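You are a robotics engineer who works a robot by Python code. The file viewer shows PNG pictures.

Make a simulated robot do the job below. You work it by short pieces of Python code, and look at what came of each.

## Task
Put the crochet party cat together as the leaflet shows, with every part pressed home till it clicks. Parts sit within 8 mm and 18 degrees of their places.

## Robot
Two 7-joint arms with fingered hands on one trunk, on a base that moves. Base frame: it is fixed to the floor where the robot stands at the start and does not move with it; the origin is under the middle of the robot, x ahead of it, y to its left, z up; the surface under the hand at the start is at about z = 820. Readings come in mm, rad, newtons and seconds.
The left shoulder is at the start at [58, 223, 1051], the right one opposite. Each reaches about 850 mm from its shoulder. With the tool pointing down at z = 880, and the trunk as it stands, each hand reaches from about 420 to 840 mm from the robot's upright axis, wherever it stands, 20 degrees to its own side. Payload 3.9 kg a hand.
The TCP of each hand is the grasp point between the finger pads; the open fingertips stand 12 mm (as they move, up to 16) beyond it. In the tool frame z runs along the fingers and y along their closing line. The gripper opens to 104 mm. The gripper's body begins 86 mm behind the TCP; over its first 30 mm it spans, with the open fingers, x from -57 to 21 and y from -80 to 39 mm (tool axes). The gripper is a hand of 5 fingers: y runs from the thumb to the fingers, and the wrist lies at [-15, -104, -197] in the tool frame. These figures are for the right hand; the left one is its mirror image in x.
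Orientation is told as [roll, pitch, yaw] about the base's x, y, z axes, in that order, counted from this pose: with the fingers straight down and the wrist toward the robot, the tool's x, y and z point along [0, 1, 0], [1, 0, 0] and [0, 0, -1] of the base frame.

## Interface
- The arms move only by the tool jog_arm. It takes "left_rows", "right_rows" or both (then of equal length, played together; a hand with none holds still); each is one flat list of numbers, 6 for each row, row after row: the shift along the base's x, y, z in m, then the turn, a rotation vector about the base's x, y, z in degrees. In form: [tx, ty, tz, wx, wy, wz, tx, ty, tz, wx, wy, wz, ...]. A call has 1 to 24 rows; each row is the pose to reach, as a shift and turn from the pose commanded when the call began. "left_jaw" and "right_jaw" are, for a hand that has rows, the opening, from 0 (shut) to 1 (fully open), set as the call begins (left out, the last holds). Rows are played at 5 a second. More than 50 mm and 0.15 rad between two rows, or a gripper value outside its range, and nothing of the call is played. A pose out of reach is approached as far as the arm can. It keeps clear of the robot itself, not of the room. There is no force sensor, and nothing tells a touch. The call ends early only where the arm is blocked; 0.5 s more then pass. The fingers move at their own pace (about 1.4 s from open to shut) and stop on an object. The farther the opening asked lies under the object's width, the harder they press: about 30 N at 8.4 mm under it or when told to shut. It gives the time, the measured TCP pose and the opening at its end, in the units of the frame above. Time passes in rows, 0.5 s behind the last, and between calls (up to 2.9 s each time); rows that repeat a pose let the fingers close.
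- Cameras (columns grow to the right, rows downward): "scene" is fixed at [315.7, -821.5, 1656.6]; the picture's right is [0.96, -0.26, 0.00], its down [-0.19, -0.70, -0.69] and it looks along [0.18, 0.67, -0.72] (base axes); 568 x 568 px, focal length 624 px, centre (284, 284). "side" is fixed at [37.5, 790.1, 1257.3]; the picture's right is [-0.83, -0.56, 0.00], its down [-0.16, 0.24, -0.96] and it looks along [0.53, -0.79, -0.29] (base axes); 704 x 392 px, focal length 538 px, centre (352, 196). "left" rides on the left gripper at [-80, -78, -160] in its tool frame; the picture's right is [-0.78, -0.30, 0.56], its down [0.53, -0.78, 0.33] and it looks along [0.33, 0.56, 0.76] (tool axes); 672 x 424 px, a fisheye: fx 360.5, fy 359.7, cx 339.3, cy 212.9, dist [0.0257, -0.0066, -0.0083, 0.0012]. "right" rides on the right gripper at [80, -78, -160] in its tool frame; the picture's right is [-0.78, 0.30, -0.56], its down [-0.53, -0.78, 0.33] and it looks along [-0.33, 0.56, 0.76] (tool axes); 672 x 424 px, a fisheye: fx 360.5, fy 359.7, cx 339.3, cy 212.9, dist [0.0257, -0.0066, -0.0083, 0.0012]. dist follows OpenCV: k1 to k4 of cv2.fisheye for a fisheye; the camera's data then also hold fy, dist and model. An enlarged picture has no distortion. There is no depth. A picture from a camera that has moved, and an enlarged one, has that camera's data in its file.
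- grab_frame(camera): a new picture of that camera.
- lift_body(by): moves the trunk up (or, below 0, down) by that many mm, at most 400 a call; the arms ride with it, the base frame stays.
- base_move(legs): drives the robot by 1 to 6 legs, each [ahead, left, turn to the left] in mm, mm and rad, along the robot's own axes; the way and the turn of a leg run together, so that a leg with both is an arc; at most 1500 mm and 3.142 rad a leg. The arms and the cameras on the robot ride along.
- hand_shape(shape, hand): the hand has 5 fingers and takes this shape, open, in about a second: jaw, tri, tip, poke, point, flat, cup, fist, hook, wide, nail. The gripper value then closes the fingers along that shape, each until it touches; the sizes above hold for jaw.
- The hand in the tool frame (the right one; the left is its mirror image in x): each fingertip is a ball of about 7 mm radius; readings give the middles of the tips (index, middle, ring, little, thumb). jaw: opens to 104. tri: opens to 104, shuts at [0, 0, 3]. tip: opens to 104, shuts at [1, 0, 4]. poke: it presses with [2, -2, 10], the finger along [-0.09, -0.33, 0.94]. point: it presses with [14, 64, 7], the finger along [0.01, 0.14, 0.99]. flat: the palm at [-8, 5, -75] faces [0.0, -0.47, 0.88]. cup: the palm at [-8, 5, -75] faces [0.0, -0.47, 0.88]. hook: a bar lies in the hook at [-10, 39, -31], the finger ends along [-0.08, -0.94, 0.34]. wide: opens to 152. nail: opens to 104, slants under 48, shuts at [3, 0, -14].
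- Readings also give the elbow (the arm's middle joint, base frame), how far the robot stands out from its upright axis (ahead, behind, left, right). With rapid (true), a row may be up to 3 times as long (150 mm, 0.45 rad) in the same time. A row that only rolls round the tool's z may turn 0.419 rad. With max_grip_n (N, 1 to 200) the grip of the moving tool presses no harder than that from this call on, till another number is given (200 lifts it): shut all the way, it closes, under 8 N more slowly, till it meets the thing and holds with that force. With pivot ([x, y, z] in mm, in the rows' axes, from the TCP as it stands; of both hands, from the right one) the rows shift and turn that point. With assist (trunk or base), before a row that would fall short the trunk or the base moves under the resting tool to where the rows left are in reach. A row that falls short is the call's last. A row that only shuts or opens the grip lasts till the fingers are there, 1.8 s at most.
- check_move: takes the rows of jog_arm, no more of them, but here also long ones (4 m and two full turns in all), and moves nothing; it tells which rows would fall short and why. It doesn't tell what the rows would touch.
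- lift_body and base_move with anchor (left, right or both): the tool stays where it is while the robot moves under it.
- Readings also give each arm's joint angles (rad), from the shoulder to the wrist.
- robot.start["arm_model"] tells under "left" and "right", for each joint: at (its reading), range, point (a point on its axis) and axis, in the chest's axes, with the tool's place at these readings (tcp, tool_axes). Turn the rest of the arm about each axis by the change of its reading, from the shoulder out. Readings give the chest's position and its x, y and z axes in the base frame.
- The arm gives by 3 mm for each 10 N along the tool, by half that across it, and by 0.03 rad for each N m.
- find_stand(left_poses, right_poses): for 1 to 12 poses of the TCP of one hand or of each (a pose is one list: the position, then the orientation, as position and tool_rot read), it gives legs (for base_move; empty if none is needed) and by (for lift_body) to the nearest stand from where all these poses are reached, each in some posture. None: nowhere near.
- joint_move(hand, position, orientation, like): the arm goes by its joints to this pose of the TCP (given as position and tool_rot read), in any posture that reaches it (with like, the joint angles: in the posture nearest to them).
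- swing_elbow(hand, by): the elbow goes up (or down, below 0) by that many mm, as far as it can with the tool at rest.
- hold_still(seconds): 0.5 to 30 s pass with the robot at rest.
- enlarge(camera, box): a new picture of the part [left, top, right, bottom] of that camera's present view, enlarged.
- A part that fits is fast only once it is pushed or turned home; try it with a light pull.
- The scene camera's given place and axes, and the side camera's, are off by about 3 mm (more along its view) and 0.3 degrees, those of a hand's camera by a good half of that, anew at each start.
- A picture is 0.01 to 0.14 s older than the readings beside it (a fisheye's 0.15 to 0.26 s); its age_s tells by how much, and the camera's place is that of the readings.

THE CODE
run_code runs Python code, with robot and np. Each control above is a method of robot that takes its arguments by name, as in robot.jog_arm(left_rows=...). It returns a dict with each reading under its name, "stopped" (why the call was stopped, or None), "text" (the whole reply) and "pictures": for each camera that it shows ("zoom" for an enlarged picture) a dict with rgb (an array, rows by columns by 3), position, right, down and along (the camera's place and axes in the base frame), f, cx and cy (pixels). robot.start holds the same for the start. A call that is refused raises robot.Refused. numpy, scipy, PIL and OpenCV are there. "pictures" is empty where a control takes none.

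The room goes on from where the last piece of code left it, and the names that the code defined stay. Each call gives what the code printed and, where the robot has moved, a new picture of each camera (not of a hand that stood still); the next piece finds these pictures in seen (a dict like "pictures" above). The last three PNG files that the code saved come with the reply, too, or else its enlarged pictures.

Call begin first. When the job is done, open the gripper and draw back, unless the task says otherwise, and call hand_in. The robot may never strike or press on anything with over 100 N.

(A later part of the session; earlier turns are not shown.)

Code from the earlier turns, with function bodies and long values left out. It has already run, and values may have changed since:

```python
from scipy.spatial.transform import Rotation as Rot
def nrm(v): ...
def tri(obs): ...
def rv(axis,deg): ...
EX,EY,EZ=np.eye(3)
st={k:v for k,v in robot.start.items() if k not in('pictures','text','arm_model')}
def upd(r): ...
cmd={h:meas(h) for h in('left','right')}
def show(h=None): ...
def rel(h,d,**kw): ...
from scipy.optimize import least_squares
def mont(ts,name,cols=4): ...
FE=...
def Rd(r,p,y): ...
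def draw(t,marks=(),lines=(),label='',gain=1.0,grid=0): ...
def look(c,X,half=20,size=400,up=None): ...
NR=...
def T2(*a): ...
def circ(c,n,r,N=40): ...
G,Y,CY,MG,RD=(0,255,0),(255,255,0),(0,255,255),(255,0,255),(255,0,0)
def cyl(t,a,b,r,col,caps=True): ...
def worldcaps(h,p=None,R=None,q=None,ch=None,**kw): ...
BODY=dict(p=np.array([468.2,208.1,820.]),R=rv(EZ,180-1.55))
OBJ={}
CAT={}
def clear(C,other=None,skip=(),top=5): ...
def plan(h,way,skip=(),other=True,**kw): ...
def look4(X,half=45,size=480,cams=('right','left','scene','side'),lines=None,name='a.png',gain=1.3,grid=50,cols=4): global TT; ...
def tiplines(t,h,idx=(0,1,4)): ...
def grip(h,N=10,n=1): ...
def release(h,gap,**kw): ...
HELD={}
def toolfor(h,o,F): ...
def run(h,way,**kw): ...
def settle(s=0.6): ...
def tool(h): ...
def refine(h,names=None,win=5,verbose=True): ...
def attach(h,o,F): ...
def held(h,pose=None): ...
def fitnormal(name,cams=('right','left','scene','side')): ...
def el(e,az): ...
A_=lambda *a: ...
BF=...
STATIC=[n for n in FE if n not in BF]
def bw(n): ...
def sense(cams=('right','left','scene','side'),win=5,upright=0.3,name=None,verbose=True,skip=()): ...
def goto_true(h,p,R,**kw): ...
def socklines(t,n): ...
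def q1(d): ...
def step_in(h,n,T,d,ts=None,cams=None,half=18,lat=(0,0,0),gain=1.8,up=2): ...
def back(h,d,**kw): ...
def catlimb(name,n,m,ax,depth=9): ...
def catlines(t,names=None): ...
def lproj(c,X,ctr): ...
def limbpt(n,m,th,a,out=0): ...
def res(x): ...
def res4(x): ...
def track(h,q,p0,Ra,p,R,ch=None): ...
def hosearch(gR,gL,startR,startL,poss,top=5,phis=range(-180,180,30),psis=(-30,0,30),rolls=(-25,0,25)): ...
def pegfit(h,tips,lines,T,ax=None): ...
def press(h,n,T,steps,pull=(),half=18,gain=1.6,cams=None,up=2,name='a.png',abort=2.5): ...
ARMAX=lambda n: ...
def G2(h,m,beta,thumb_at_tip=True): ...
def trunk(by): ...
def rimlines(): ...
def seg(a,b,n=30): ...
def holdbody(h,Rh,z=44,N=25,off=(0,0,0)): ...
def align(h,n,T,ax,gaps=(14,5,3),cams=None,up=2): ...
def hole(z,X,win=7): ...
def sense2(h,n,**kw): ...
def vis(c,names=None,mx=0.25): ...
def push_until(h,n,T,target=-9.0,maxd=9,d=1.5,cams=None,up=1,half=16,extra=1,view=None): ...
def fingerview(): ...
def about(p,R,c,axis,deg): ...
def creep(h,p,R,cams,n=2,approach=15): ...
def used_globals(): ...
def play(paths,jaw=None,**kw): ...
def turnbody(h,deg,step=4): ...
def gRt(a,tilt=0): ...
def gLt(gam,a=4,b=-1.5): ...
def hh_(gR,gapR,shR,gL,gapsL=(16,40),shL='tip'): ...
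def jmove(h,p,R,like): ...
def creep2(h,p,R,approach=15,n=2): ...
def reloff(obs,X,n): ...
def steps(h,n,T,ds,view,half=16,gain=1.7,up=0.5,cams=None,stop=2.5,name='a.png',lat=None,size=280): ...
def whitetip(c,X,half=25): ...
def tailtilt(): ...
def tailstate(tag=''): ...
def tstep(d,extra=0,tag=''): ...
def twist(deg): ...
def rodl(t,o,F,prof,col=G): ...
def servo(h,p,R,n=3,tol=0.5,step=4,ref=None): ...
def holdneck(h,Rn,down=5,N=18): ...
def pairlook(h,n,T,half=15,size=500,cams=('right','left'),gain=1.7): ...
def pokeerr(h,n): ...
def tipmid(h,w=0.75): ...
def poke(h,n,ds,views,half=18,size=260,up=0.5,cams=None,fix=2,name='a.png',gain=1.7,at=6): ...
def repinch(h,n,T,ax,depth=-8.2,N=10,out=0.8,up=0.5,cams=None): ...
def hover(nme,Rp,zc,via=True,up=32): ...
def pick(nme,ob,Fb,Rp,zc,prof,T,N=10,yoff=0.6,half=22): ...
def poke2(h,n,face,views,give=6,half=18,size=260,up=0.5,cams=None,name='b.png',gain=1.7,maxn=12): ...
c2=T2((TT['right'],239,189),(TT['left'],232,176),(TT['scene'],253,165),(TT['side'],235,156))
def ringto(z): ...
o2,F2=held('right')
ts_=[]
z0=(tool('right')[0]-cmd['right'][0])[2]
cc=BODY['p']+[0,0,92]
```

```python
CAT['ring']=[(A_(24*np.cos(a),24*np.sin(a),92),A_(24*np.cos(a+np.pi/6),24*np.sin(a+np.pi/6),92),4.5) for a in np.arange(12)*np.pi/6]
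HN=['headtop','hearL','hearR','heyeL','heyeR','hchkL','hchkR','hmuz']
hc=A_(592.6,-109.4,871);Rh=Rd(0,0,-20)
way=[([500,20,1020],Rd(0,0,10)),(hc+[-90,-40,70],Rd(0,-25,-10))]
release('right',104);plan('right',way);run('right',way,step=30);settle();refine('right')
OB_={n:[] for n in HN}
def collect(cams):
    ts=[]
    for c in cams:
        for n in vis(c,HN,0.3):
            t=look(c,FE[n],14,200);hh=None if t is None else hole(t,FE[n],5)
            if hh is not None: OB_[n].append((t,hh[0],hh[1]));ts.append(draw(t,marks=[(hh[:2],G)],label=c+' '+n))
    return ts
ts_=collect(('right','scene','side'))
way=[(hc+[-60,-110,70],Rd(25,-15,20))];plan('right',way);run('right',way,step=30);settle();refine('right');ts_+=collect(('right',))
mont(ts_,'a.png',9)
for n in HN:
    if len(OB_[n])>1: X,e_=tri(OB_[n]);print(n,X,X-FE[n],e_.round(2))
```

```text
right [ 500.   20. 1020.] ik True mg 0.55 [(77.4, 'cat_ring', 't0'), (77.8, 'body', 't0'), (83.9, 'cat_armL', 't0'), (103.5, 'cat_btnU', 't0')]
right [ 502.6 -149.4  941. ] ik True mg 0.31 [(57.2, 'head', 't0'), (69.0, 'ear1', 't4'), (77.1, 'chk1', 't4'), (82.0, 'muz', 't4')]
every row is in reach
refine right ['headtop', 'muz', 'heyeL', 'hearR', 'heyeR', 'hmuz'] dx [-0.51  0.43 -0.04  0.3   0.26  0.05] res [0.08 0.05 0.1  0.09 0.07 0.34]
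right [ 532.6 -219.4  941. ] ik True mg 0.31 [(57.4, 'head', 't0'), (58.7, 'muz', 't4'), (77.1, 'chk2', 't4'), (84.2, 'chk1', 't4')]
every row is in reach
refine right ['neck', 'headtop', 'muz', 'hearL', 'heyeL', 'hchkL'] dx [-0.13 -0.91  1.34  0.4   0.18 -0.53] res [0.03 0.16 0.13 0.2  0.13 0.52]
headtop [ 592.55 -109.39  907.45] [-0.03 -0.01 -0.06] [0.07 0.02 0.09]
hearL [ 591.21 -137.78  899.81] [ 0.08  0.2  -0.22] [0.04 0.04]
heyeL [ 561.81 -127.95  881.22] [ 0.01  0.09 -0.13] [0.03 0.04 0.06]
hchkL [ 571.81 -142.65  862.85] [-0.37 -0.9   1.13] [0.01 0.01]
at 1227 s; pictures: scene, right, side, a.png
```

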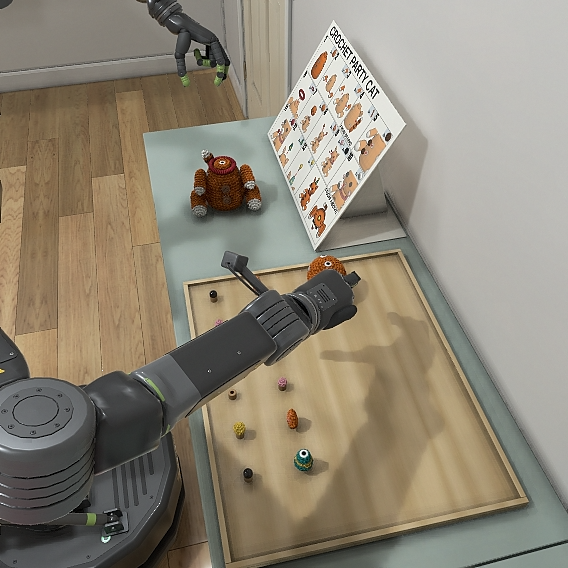

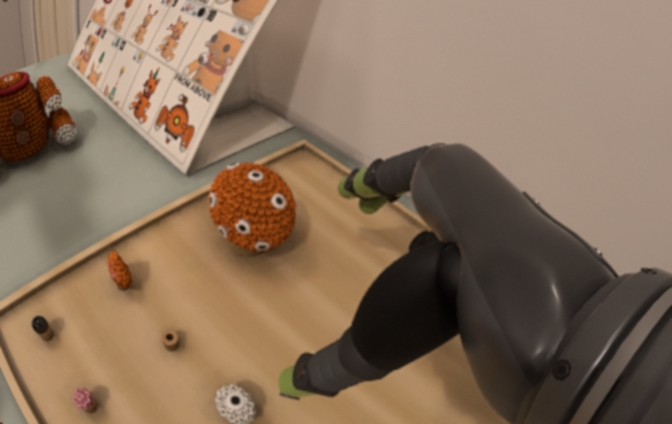

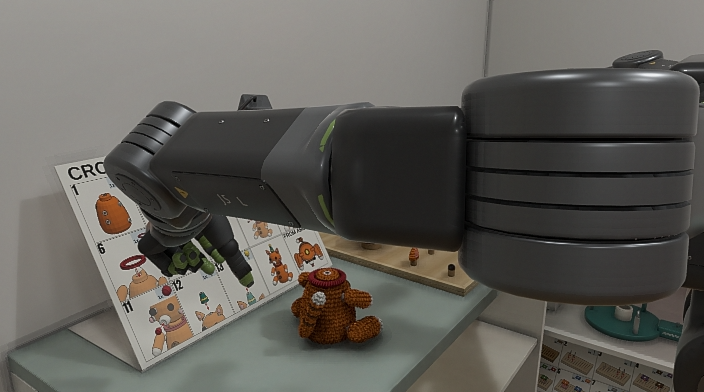

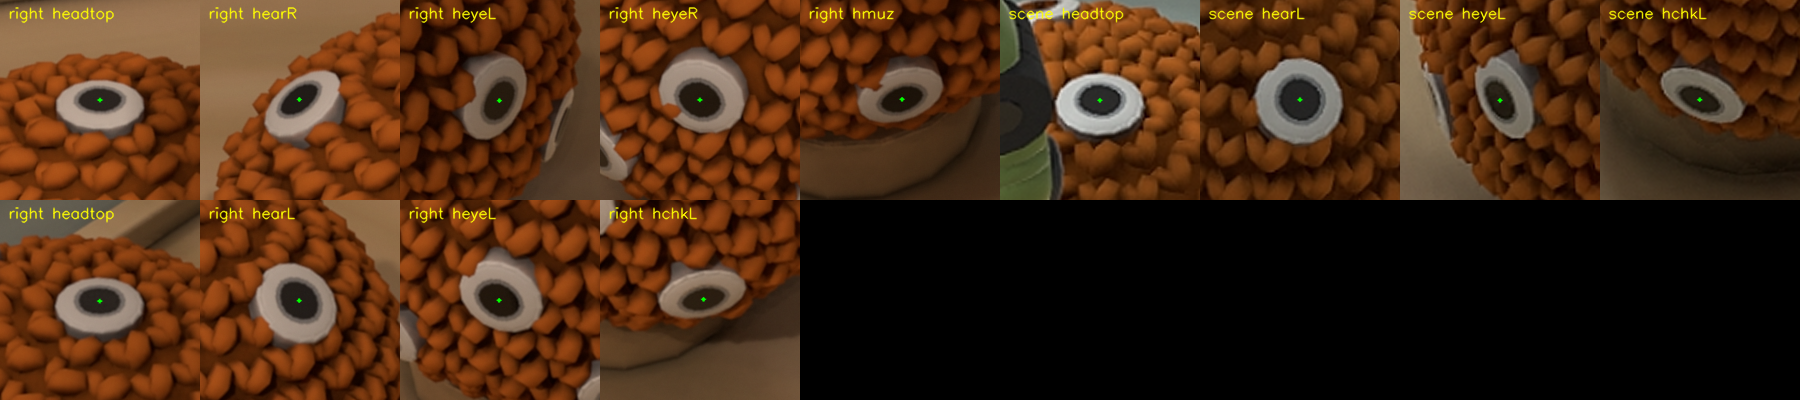

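```python
FE['hchkL']=tri(OB_['hchkL'])[0]
lf=nrm(sum(FE[a+'L']-FE[a+'R'] for a in('hear','heye','hchk')));print(lf);lf=nrm([lf[0],lf[1],0]);HR=np.stack([np.cross(lf,EZ),lf,EZ],1);HP=A_(592.57,-109.39,871)
for n in HN:
    n_=HR.T@nrm(NR[n]);print(n,HR.T@(FE[n]-HP),'elev %.1f az %.1f'%(np.degrees(np.arcsin(n_[2])),np.degrees(np.arctan2(n_[1],n_[0]))))
P_=np.array([HR.T@(FE[n]-HP) for n in HN])
f_=least_squares(lambda x:np.sqrt((P_[:,0]/x[0])**2+(P_[:,1]/x[1])**2+((P_[:,2]-x[3])/x[2])**2)-1,[36,41,36,0]);print(f_.x,f_.fun*38)
for n,p in zip(HN,P_):
    n_=nrm((p-[0,0,f_.x[3]])/f_.x[:3]**2);print(n,'ellipsoid normal elev %.1f az %.1f'%(np.degrees(np.arcsin(n_[2])),np.degrees(np.arctan2(n_[1],n_[0]))))
for n in('hearL','heyeL','hchkL'): fitnormal(n,('right','scene'))
```

```text
[-0.05 -1.    0.  ]
headtop [-0.01 -0.01 36.51] elev 90.0 az 0.0
hearL [-0.04 28.63 29.04] elev 46.3 az 90.4
hearR [ -0.03 -28.44  28.83] elev 46.5 az -92.6
heyeL [29.77 20.21 10.35] elev 20.1 az 35.7
heyeR [ 29.71 -19.86  10.13] elev 17.5 az -35.5
hchkL [19.01 34.29 -8.15] elev -11.2 az 59.9
hchkR [ 19.06 -34.2   -8.07] elev -11.0 az -61.5
hmuz [34.19 -0.29 -8.71] elev -7.4 az -11.0
[35.18 43.52 35.37  1.65] [-0.54  0.61  0.33 -0.15 -0.4  -0.2  -0.25  0.57]
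headtop ellipsoid normal elev 90.0 az -154.7
hearL ellipsoid normal elev 55.4 az 90.1
hearR ellipsoid normal elev 55.4 az -90.1
heyeL ellipsoid normal elev 14.8 az 23.9
heyeR ellipsoid normal elev 14.5 az -23.6
hchkL ellipsoid normal elev -18.3 az 49.7
hchkR ellipsoid normal elev -18.1 az -49.5
hmuz ellipsoid normal elev -16.7 az -0.3
hearL 1 n [-0.02 -0.51  0.86] elev 59.6 az -91.8 r 3.58 rms 0.04
heyeL 1 n [-0.92 -0.37  0.13] elev 7.6 az -157.8 r 3.50 rms 0.06
hchkL 1 n [-0.69 -0.71 -0.12] elev -7.2 az -134.2 r 3.50 rms 0.13
at 1231 s; pictures: 7569_zoom.png, 7570_zoom.png, 7571_zoom.png
```

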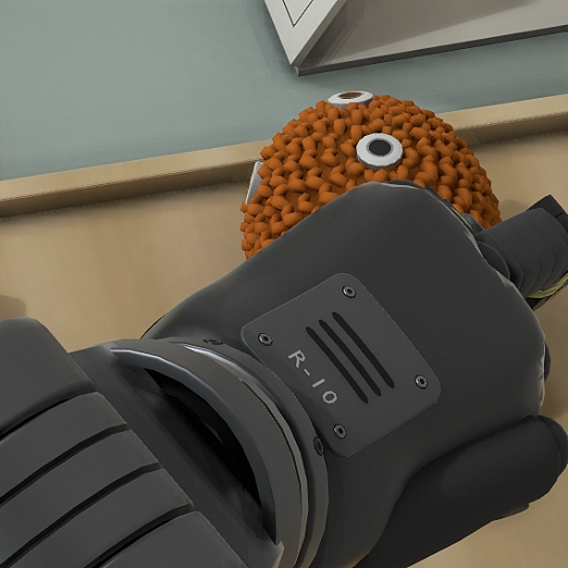

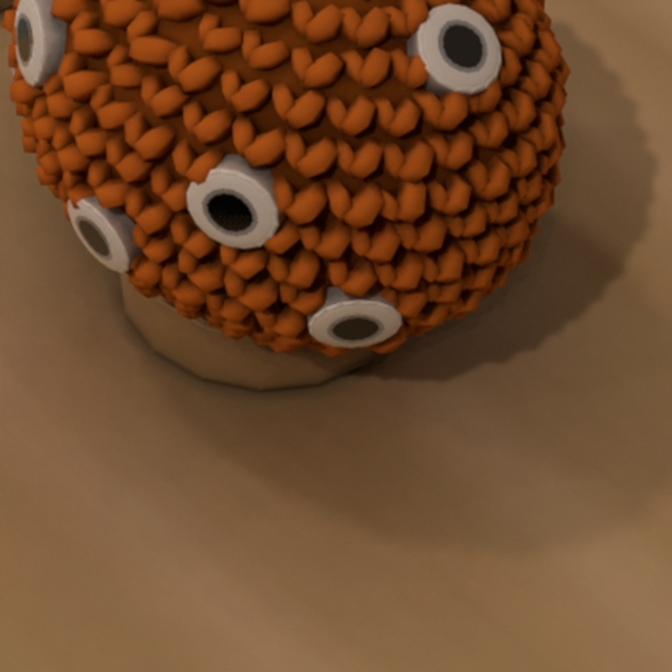

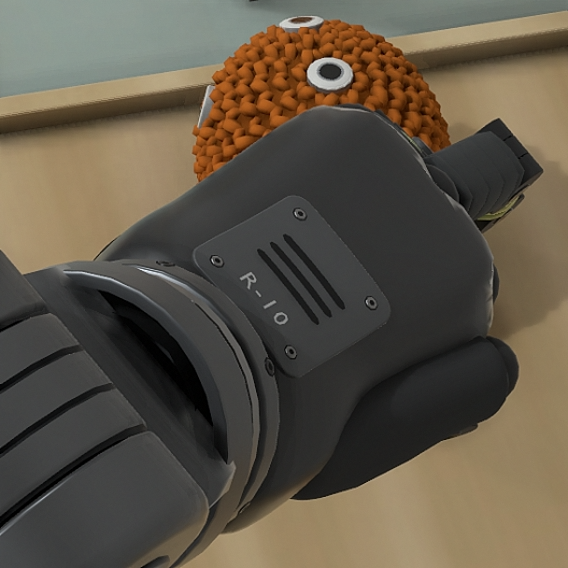

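```python
HF={'headtop':(A_(0,0,36.5),EZ.copy()),'hmuz':(A_(34.2,0,-8.7),el(-8,0))}
for sfx,sg in(('L',1),('R',-1)):
    HF['hear'+sfx]=(A_(0,28.53*sg,28.93),el(59.5,90*sg));HF['heye'+sfx]=(A_(29.74,20.03*sg,10.24),el(7.8,24.5*sg));HF['hchk'+sfx]=(A_(19.03,34.25*sg,-8.1),el(-8,49.5*sg))
HEAD=dict(p=HP.copy(),R=HR.copy())
for n in HN: FE[n],NR[n]=HP+HR@HF[n][0],HR@HF[n][1]
for roll in(0,10):
    Rh=Rd(roll,0,-3);ph=HP+[0,0,2.8]-3.5*Rh[:,2]+2*Rh[:,1]
    Q=BODY['R']@HR.T;pe=BODY['p']+[0,0,101+33+25]+Q@(ph-HP)
    way=[(ph+[0,0,85],Rh),(ph,Rh),(ph+[0,0,100],Rh),([520,60,1020],rv(EZ,45)@Rh),(pe+[0,0,30],Q@Rh),(pe-[0,0,25],Q@Rh)]
    print(plan('right',way,skip=('head',),gap=90,shape='tri'))
```

```text
right [ 594.57 -109.49  962.3 ] ik True mg 0.15 [(69.6, 'muz', 't4'), (97.1, 'tray', 't4'), (98.3, 'chk2', 't4'), (103.1, 'table', 't4')]
right [ 594.57 -109.49  877.3 ] ik True mg 0.21 [(39.8, 'tray', 't1'), (45.8, 'table', 't1'), (57.5, 'ear1', 't4'), (62.9, 'rim', 't0')]
right [ 594.57 -109.49  977.3 ] ik True mg 0.23 [(64.8, 'tray', 't1'), (66.1, 'ear1', 't4'), (70.8, 'table', 't1'), (78.1, 'rim', 't0')]
right [ 520.   60. 1020.] ik True mg 0.30 [(74.1, 'leaflet', 't0'), (115.5, 'ear1', 't4'), (136.3, 'rim', 't0'), (139.0, 'cat_armL', 't0')]
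right [ 472.06  211.45 1015.39] ik True mg 0.29 [(85.5, 'body', 't0'), (86.7, 'cat_tail', 't0'), (89.1, 'cat_ring', 't1'), (97.1, 'cat_armL', 't1')]
right [472.06 211.45 960.39] ik True mg 0.29 [(33.7, 'cat_tail', 't0'), (39.9, 'cat_ring', 't4'), (42.6, 'body', 't4'), (56.3, 'cat_btnU', 't4')]
every row is in reach
[ 1.72 -0.11 -1.71  1.08  1.99 -0.88 -0.44]
right [ 594.54 -110.1   962.25] ik True mg 0.14 [(69.4, 'muz', 't4'), (96.9, 'tray', 't4'), (98.3, 'chk2', 't4'), (102.9, 'table', 't4')]
right [ 594.54 -110.1   877.25] ik True mg 0.25 [(38.3, 'tray', 't1'), (44.3, 'table', 't1'), (57.5, 'ear1', 't4'), (63.8, 'rim', 't0')]
right [ 594.54 -110.1   977.25] ik True mg 0.25 [(63.3, 'tray', 't1'), (66.2, 'ear1', 't4'), (69.3, 'table', 't1'), (79.3, 'rim', 't0')]
right [ 520.   60. 1020.] ik True mg 0.31 [(74.8, 'leaflet', 't0'), (115.5, 'ear1', 't4'), (137.0, 'rim', 't1'), (140.1, 'cat_armL', 't0')]
right [ 472.67  211.41 1015.34] ik True mg 0.23 [(85.1, 'body', 't1'), (87.6, 'cat_ring', 't1'), (88.2, 'cat_tail', 't0'), (95.7, 'cat_armL', 't1')]
right [472.67 211.41 960.34] ik True mg 0.23 [(35.1, 'cat_tail', 't0'), (39.9, 'cat_ring', 't4'), (42.6, 'body', 't4'), (56.3, 'cat_btnU', 't4')]
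every row is in reach
[ 1.66 -0.17 -1.64  0.87  2.12 -1.05 -0.56]
at 1234 s; pictures: scene, side
```

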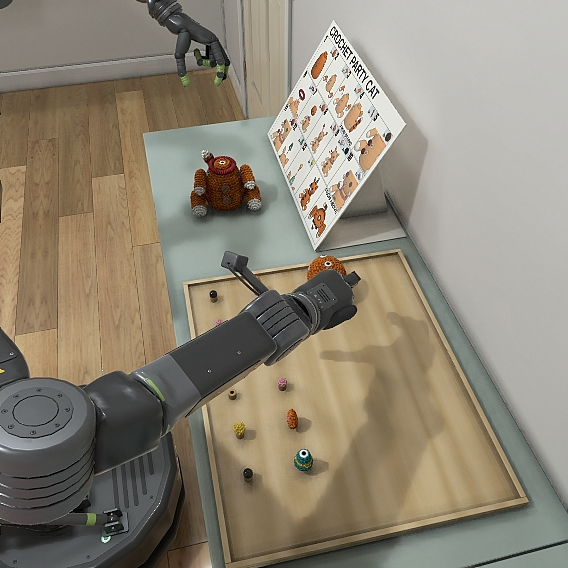

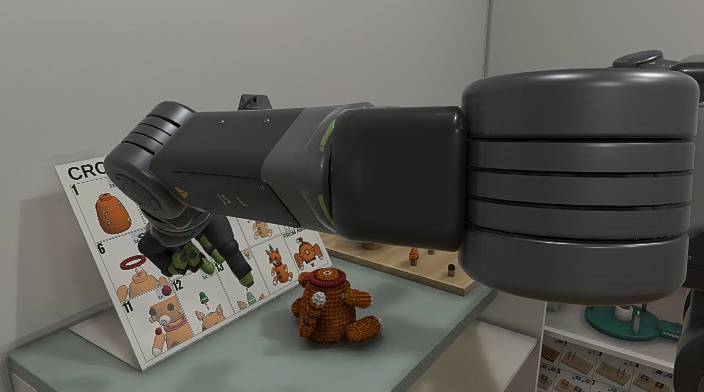

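```python
Rh=Rd(0,0,-3);ph=HP+[0,0,2.8]-3.5*Rh[:,2]+2*Rh[:,1]
way=[(cmd['right'][0]+[0,0,50],cmd['right'][1]),(ph+[0,0,85],Rh)];plan('right',way+[(ph,Rh)]);run('right',way,step=25);release('right',92);settle();refine('right')
goto_true('right',ph+[0,0,25],Rh,step=15);settle();refine('right');servo('right',ph,Rh,step=8,n=1);print(st['right_fingertips'])
look4(HP,half=65,size=480,cams=('right','left','scene'),lines=lambda t:tiplines(t,'right'))
```

```text
right [ 532.6 -219.4  991. ] ik True mg 0.58 [(88.6, 'muz', 't4'), (89.9, 'head', 't0'), (99.4, 'chk2', 't4'), (116.4, 'tray', 't4')]
right [ 594.57 -109.49  962.3 ] ik True mg 0.24 [(58.2, 'head', 't0'), (105.1, 'ear1', 't4'), (106.8, 'leaflet', 'f0'), (110.0, 'muz', 't4')]
right [ 594.57 -109.49  877.3 ] ik True mg 0.22 [(-0.2, 'head', 'f2'), (40.2, 'tray', 't1'), (46.2, 'table', 't1'), (52.6, 'ear1', 't4')]
every row is in reach
refine right ['headtop', 'hearL', 'hearR', 'heyeR'] dx [ 0.53 -1.35  1.09 -0.19 -0.19 -0.56] res [0.11 0.11 0.06 0.06]
refine right ['headtop', 'hearR', 'heyeR'] dx [ 0.38  0.21  0.35  0.25 -0.16 -0.47] res [0.12 0.05 0.11]
final err [0.2  0.42 0.05]
[[7.3, 53.4, 4.2], [-8.9, 53.4, 4.0], [-25.7, -7.1, -54.3], [-35.7, -7.4, -61.6], [0.3, -54.0, 2.9]]
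at 1245 s; pictures: scene, right, side, a.png
```

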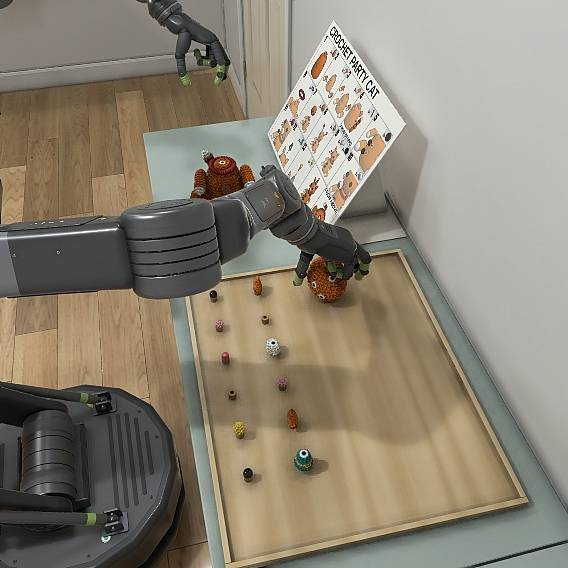

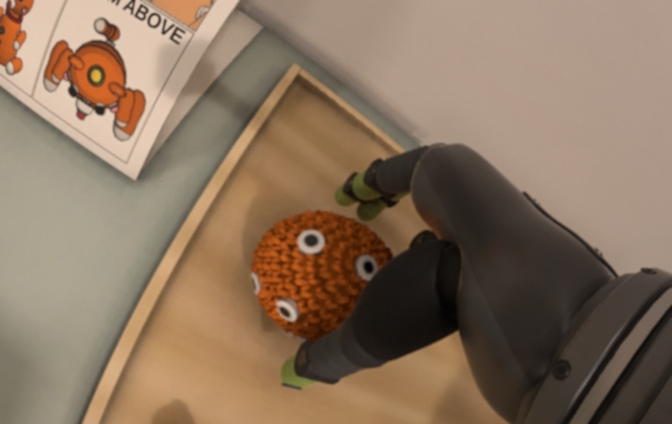

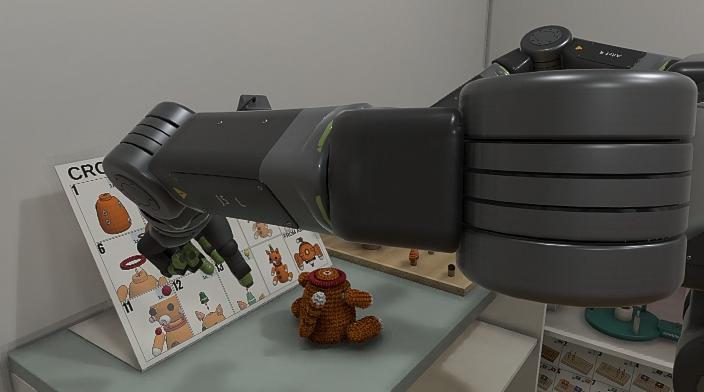

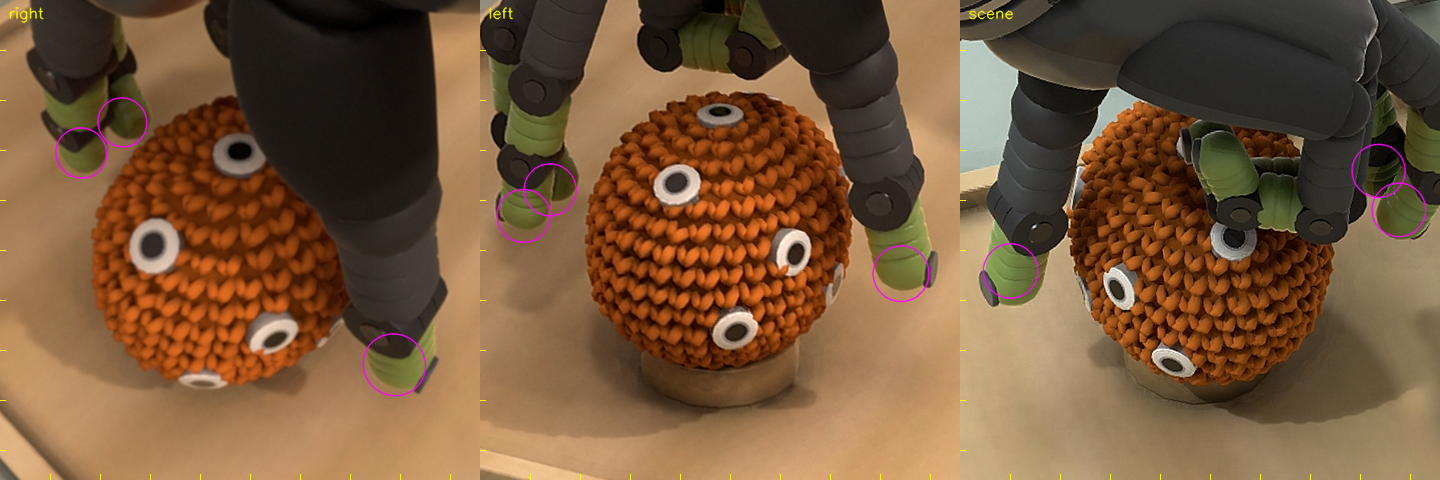

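```python
STATIC[:]=[n for n in STATIC if n not in HN];print(STATIC)
def sensehead(cams=('right','left','scene','side'),name=None,verbose=True,win=5):
    global BF
    sv=(BF,dict(BODY),list(STATIC));BF=HF;BODY.update(HEAD);STATIC.append('neck')
    try: sense(cams=cams,upright=0,name=name,verbose=verbose,win=win);HEAD.update(BODY)
    finally: BF=sv[0];BODY.update(sv[1]);STATIC[:]=sv[2]
def heldhead():
    HEAD['p'],HEAD['R']=held('right')
grip('right',5);grip('right',18);settle();sensehead();attach('right',HEAD['p'],HEAD['R']);OBJ.pop('head')
rel('right',[0,0,8],step=2);rel('right',[0,0,32],step=8);settle();print(st['right_finger_gap']);refine('right',[]);heldhead();sensehead(name='b.png');attach('right',HEAD['p'],HEAD['R']);print(HELD['right'])
look4(HEAD['p']+[0,0,-38],half=40,size=480,gain=1.6)
```

```text
['muz', 'hat']
right gap 63.0 [[8.8, 37.9, 4.6], [-7.6, 37.7, 3.6], [-25.6, -6.5, -62.4], [-35.5, -7.6, -67.3], [0.8, -42.2, 2.4]]
right gap 61.0 [[9.8, 36.9, 3.0], [-7.6, 36.7, 3.9], [-25.7, -4.8, -65.2], [-36.8, -6.2, -69.9], [0.2, -41.1, 3.5]]
seen right:headtop right:hearR right:heyeR left:headtop left:hearR left:heyeR left:hchkR scene:hearL scene:heyeL scene:hchkL +2 static
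body [ 592.27 -108.91  870.85] rpy [  0.08   0.02 177.61] moved [-0.3   0.48 -0.15 -0.08 -0.01  0.56] {'right': [-0.04, -0.18, -0.63], 'left': [2.03, 2.04, -1.08]}
61.0
seen right:headtop right:hearR right:heyeR left:headtop left:hearR left:heyeR left:hchkR scene:hearL scene:heyeL scene:hchkL +2 static
body [ 592.15 -109.46  911.62] rpy [ -0.51   0.1  177.37] moved [ 0.6   0.    1.57  0.56 -0.04 -0.2 ] {'right': [-0.1, -0.85, 0.09], 'left': [2.09, 1.94, -1.22]}
(array([ 0.11, -2.43,  6.58]), array([[-0.01, -1.  , -0.02],
       [-1.  ,  0.01, -0.01],
       [ 0.01,  0.02, -1.  ]]))
at 1253 s; pictures: scene, right, side, z.png, b.png, a.png
```

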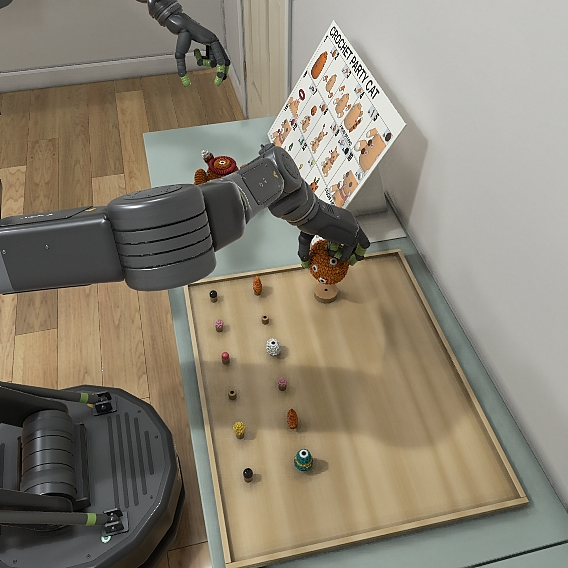

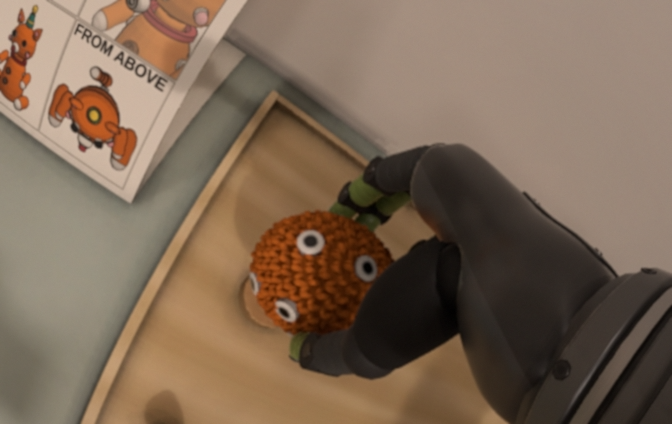

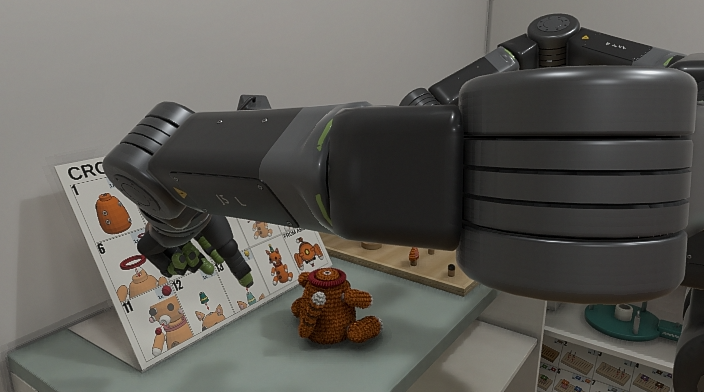

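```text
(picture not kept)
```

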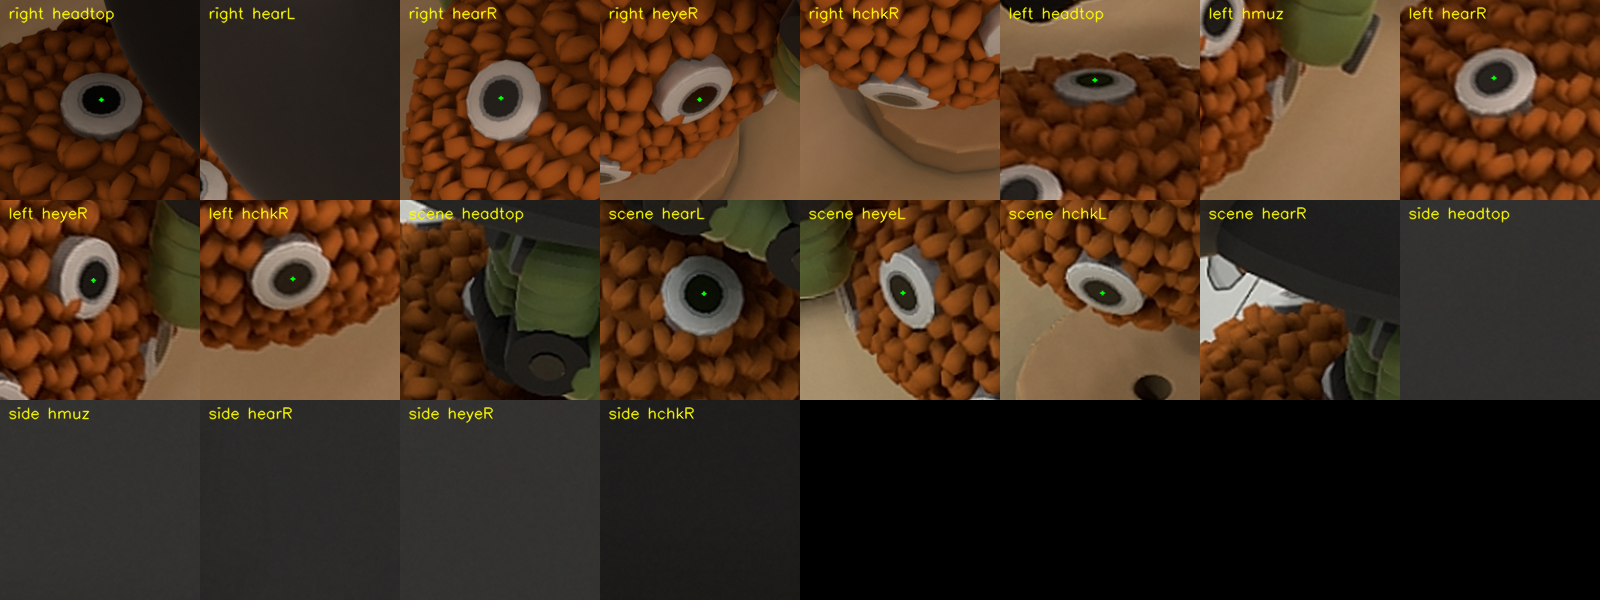

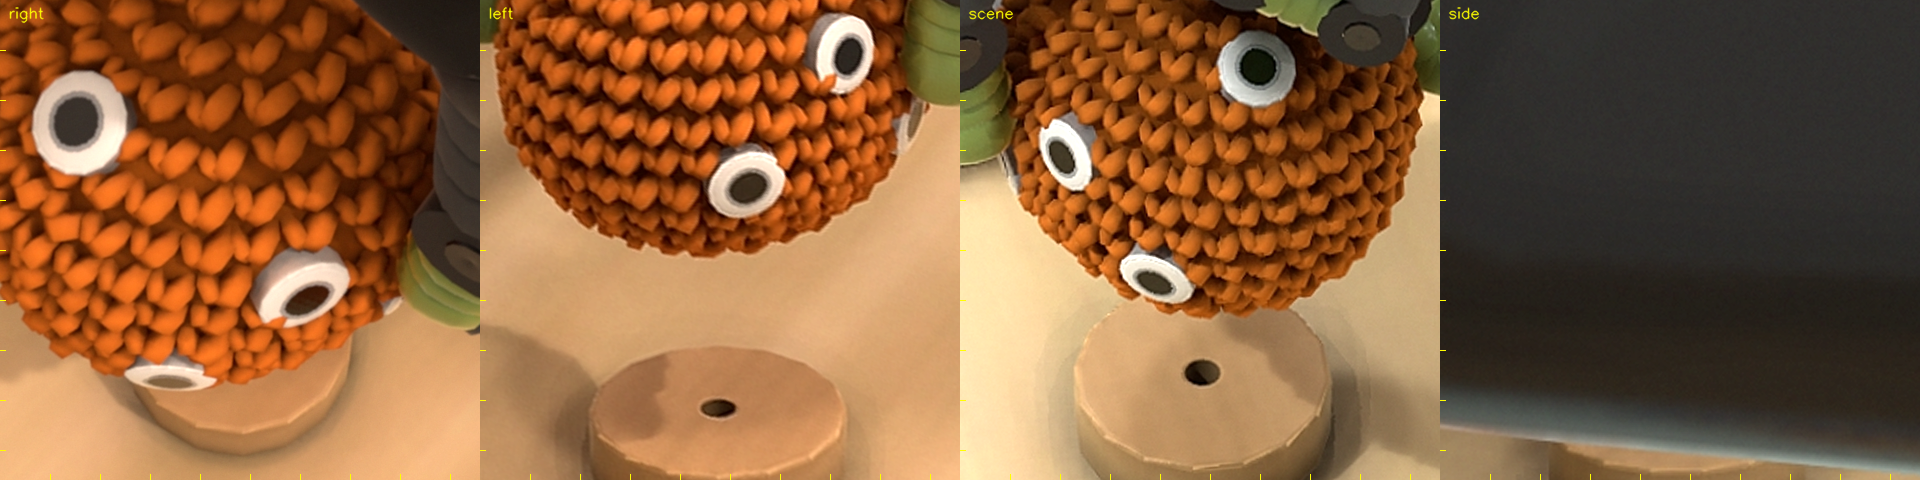

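```python
Xh=T2((TT['left'],238,408),(TT['scene'],242,372));print('stand hole',Xh,HR.T@(Xh-HP))
ZB=float(Xh[2]-871)
upd(robot.swing_elbow(hand='left',by=100));settle();show('left');print(st['left_elbow'])
def headpose_for(gap):  # gap: peg tip above the neck socket
    return BODY['p']+BODY['R']@[0,0,100.9+gap+8-ZB],BODY['R'].copy()
pe,Re=toolfor('right',*headpose_for(35))
way=[(cmd['right'][0]+[0,0,70],cmd['right'][1]),([520,50,1020],rv(EZ,45)@cmd['right'][1]),(pe+[0,0,20],Re),(pe,Re)]
plan('right',way);run('right',way,step=22,dstep=5);settle();print(st['right_finger_gap'])
sense();heldhead();sensehead();attach('right',HEAD['p'],HEAD['R']);print(HELD['right'])
def headlines(t):
    a=HEAD['p']+HEAD['R']@[0,0,ZB];b=HEAD['p']+HEAD['R']@[0,0,ZB-8];return cyl(t,a,b,2.5,CY)+socklines(t,'neck')[:2]
look4(BODY['p']+[0,0,125],half=45,size=480,gain=1.6,lines=headlines)
```

```text
stand hole [ 592.52 -109.27  841.09] [  0.06  -0.11 -29.91]
left p [472.1 400.5 997.9] err [ 2.1  0.5 -2.1] rerr [-0.05  0.18 -0.03] gap 50.5 q [-0.4   2.01  0.07  1.58  2.84 -0.7  -0.49]
[105.0, 520.8, 1273.2]
right [ 594.71 -108.8   988.09] ik True mg 0.43 [(97.9, 'ear1', 't4'), (104.1, 'tray', 't1'), (104.7, 'leaflet', 'f0'), (107.6, 'rim', 't0')]
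right [ 520.   50. 1020.] ik True mg 0.49 [(88.1, 'leaflet', 'f0'), (128.0, 'ear1', 't4'), (145.4, 'rim', 't0'), (147.4, 'cat_armL', 't0')]
right [ 472.11  211.93 1020.46] ik True mg 0.29 [(88.4, 'body', 't1'), (91.6, 'cat_tail', 't0'), (92.3, 'cat_ring', 't1'), (101.1, 'cat_armL', 't1')]
right [ 472.11  211.93 1000.46] ik True mg 0.30 [(71.8, 'body', 't1'), (72.1, 'cat_tail', 't0'), (74.0, 'cat_ring', 't1'), (93.8, 'cat_armL', 't1')]
every row is in reach
60.6
seen left:neck scene:neck +1 static
body [472.01 209.23 820.17] rpy [ -0.     0.   -93.25] moved [ 0.06 -0.22  0.08  0.    0.   -0.  ] {'right': [-0.33, -0.48, -0.83], 'left': [2.35, 1.37, -1.17]}
seen right:headtop right:hearR right:heyeR left:hearR scene:heyeL scene:hchkL side:headtop side:hearR +2 static
body [471.51 208.51 992.17] rpy [ -0.15  -0.19 -93.23] moved [-0.06 -0.43 -0.91  0.07 -0.2   0.06] {'right': [-0.61, -1.09, -1.34], 'left': [2.51, 1.13, -1.7]}
(array([-0.09, -2.23,  6.98]), array([[-0.01, -1.  , -0.01],
       [-1.  ,  0.01, -0.01],
       [ 0.01,  0.01, -1.  ]]))
at 1260 s; pictures: scene, right, side, z.png, a.png
```

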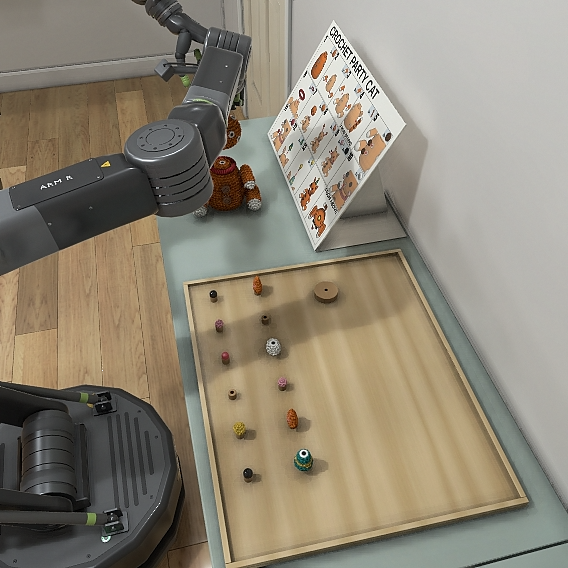

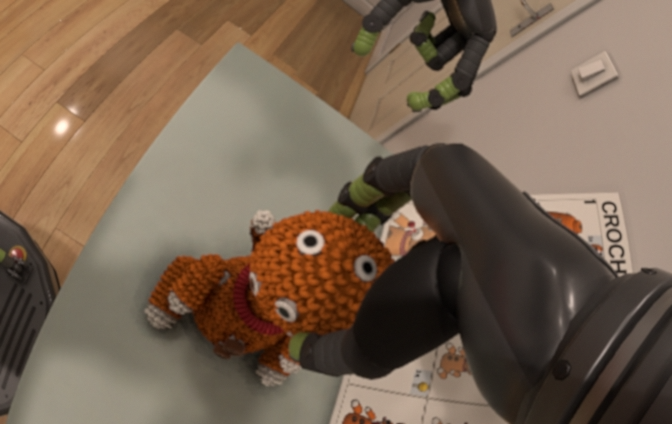

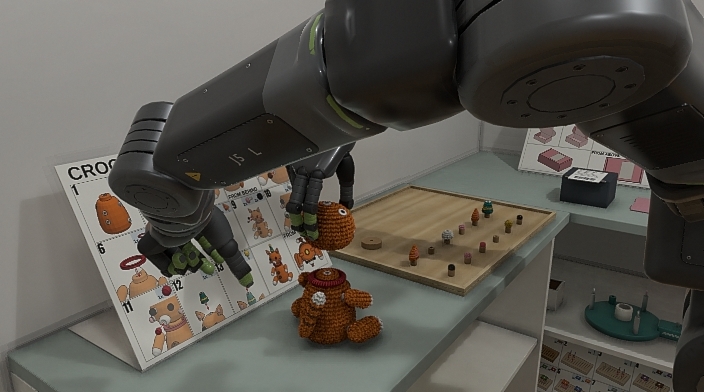

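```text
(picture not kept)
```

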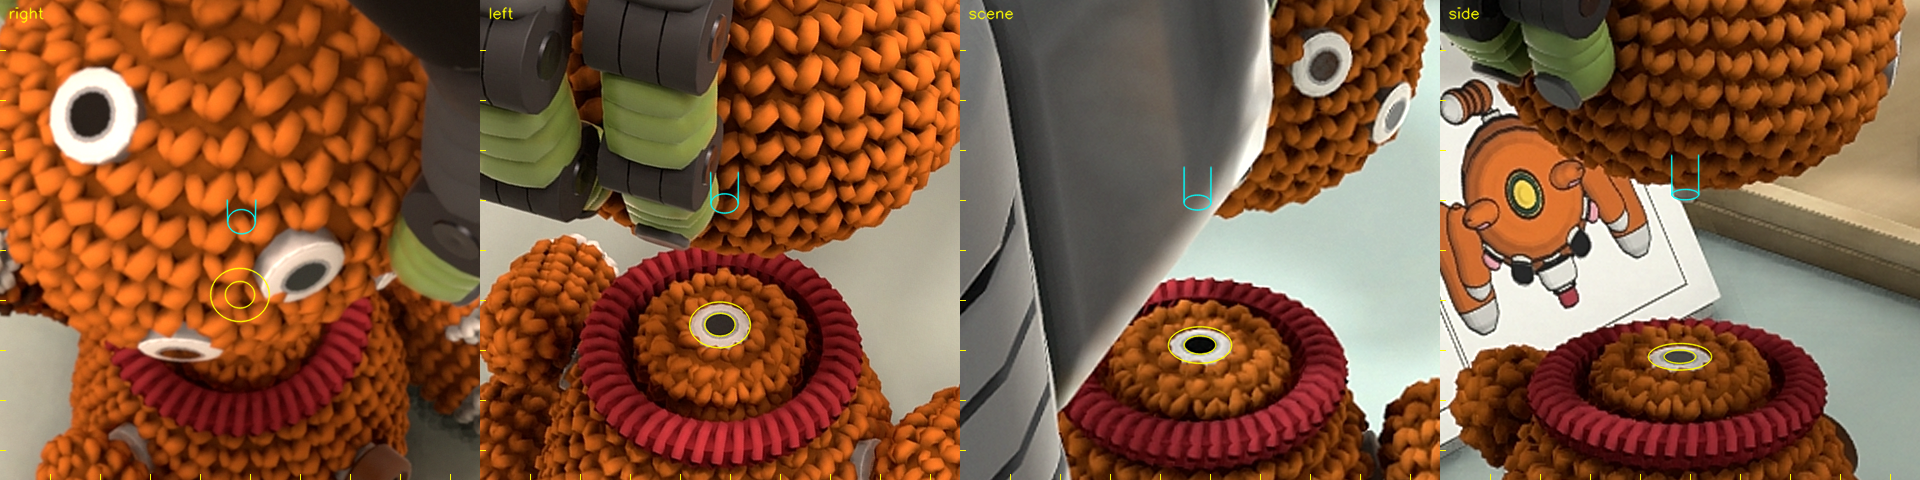

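```python
def headto(gap,gain=1.0,verbose=False):
    pw,Rw=headpose_for(gap);p,R=toolfor('right',pw,Rw);d=p-tool('right')[0];p=p-(1-gain)*A_(d[0],d[1],0)
    goto_true('right',p,R,step=8);settle();refine('right',[]);heldhead();sensehead(verbose=verbose,win=4);headerr()
def headerr():
    tip=HEAD['p']+HEAD['R']@[0,0,ZB-8];print('peg tip rel. socket',tip-bw('neck')[0],'rot',np.degrees(Rot.from_matrix(BODY['R'].T@HEAD['R']).as_rotvec()))
ts_=[]
for c in('right','scene','left'):
    t=look(c,BODY['p']+BODY['R']@[45,0,55],30,420,EZ)
    if t is not None: ts_.append(draw(t,gain=1.8,lines=[(circ(bw(n)[0]+bw(n)[1]*d,bw(n)[1],8),G) for n in('btnU','btnD') for d in(7.3,)]))
t=look('side',BODY['p']+[0,0,50],70,420,EZ);ts_.append(draw(t,gain=1.8,lines=catlines(t)))
mont(ts_,'a.png')
headto(15);headto(6,0.7);headto(4,0.7,True)
```

```text
peg tip rel. socket [ 0.95  0.7  15.69] rot [ 0.36  0.1  -0.14]
peg tip rel. socket [ 0.17 -0.05  5.93] rot [-0.01 -0.1   0.84]
seen right:headtop right:hearR right:heyeR left:hearR scene:hearL scene:heyeL scene:hchkL side:headtop side:hearR +1 static
body [472.03 209.17 963.34] rpy [  0.49   0.05 -93.09] moved [-0.4  -0.12  0.67 -0.03 -0.23  0.22] {'right': [-0.27, -0.68, -1.12], 'left': [2.27, 1.48, -1.41]}
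peg tip rel. socket [ 0.35 -0.05  4.36] rot [0.49 0.05 0.16]
at 1265 s; pictures: scene, right, side, a.png, z.png
```

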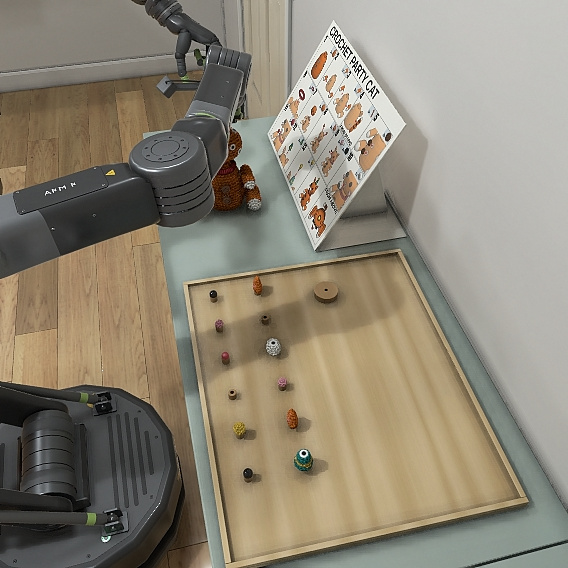

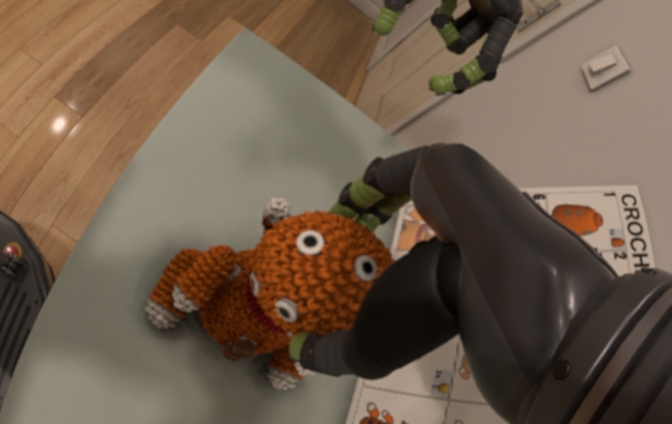

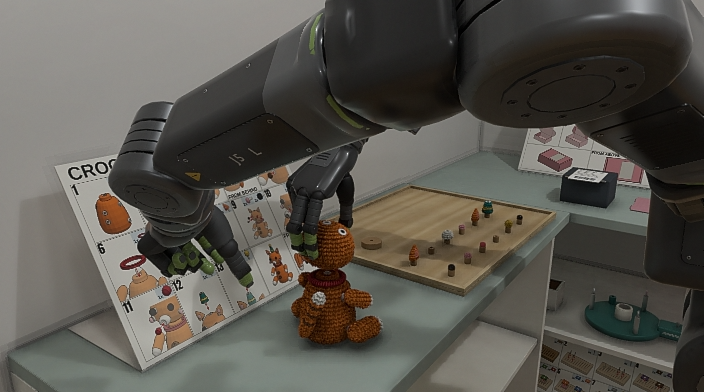

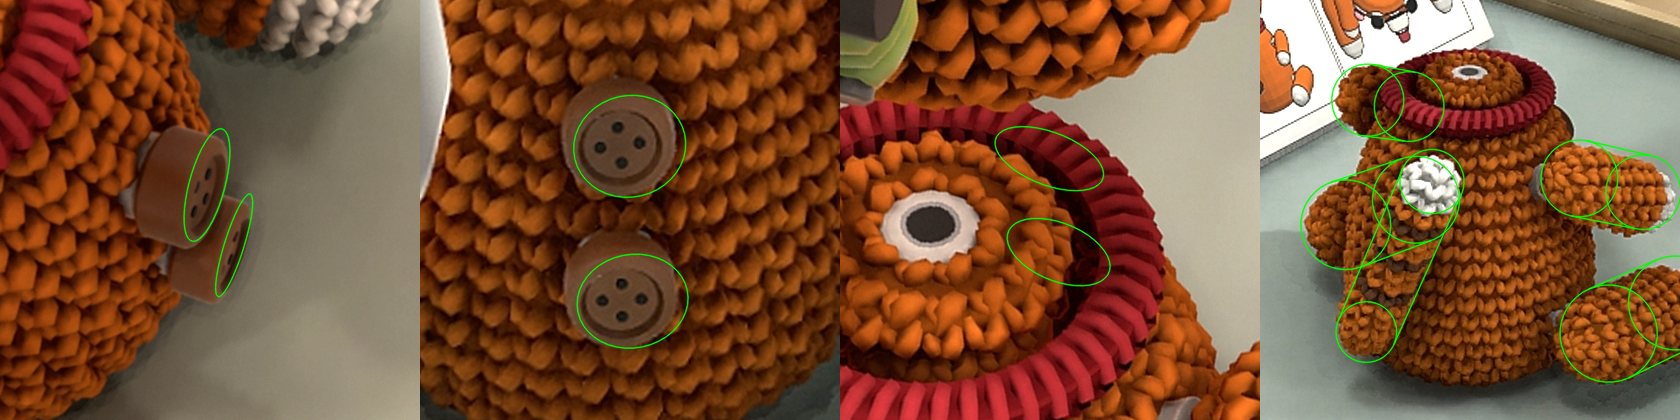

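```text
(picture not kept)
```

```python
BODY['R']=rv(EZ,-1.6)@BODY['R'];headto(2.5,0.7)
z0=(tool('right')[0]-cmd['right'][0])[2];ts_=[]
def hstep(d,corr=0.0):
    tip=HEAD['p']+HEAD['R']@[0,0,ZB-8]-bw('neck')[0]
    rel('right',[-corr*tip[0],-corr*tip[1],-d],step=2);settle(0.5);refine('right',[]);heldhead();sensehead(verbose=False,win=4)
    gv=(tool('right')[0]-cmd['right'][0])[2]-z0;print('give %.1f'%gv,end=' ');headerr()
    ts_.append(draw(look('side',BODY['p']+[0,0,60],70,300,EZ),gain=1.7,label='%.1f'%(HEAD['p'][2]+ZB-8-bw('neck')[0][2])));return gv
for d in(2,2,2,2,2,2,2,1.5):
    gv=hstep(d,0.6 if not ts_ else 0)
    if gv>2 and HEAD['p'][2]+ZB-8-bw('neck')[0][2]>-5: print('blocked');break
    if gv>4.5: break
mont(ts_,'a.png',6)
```

```text
peg tip rel. socket [0.22 0.71 3.43] rot [-0.06  0.    0.27]
give -0.6 peg tip rel. socket [-0.02  0.37  1.03] rot [-0.05  0.11  0.21]
give -0.0 peg tip rel. socket [-0.23  0.06 -0.94] rot [ 0.35 -0.02  0.16]
give -0.4 peg tip rel. socket [ 0.18  0.23 -2.85] rot [0.36 0.14 0.24]
give -0.6 peg tip rel. socket [ 0.11 -0.14 -5.19] rot [0.73 0.16 0.22]
give -0.8 peg tip rel. socket [ 0.23  0.24 -7.34] rot [0.17 0.19 0.13]
give 0.4 peg tip rel. socket [ 0.12  0.53 -8.44] rot [0.17 0.14 0.15]
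give 1.6 peg tip rel. socket [ 0.19  0.53 -8.46] rot [0.08 0.24 1.1 ]
give 2.9 peg tip rel. socket [ 0.16  0.29 -8.49] rot [0.17 0.13 1.1 ]
at 1275 s; pictures: scene, right, side, z.png, a.png
```

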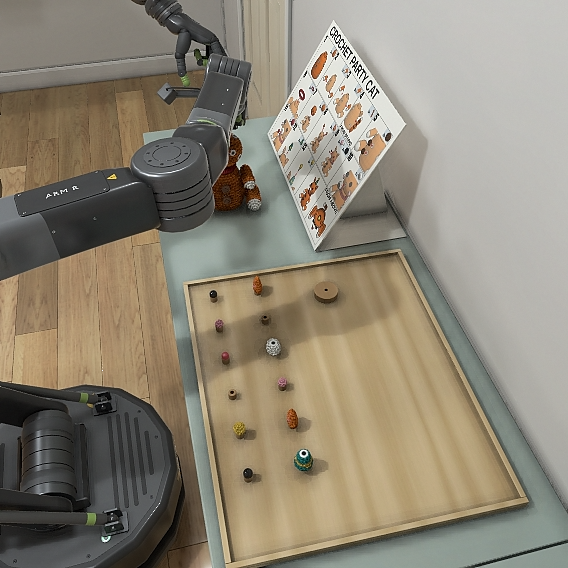

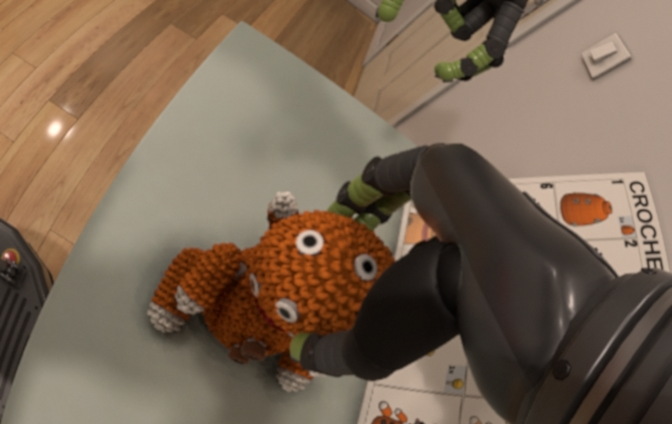

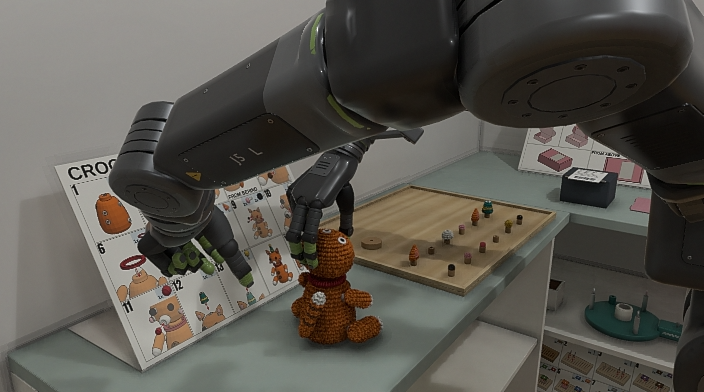

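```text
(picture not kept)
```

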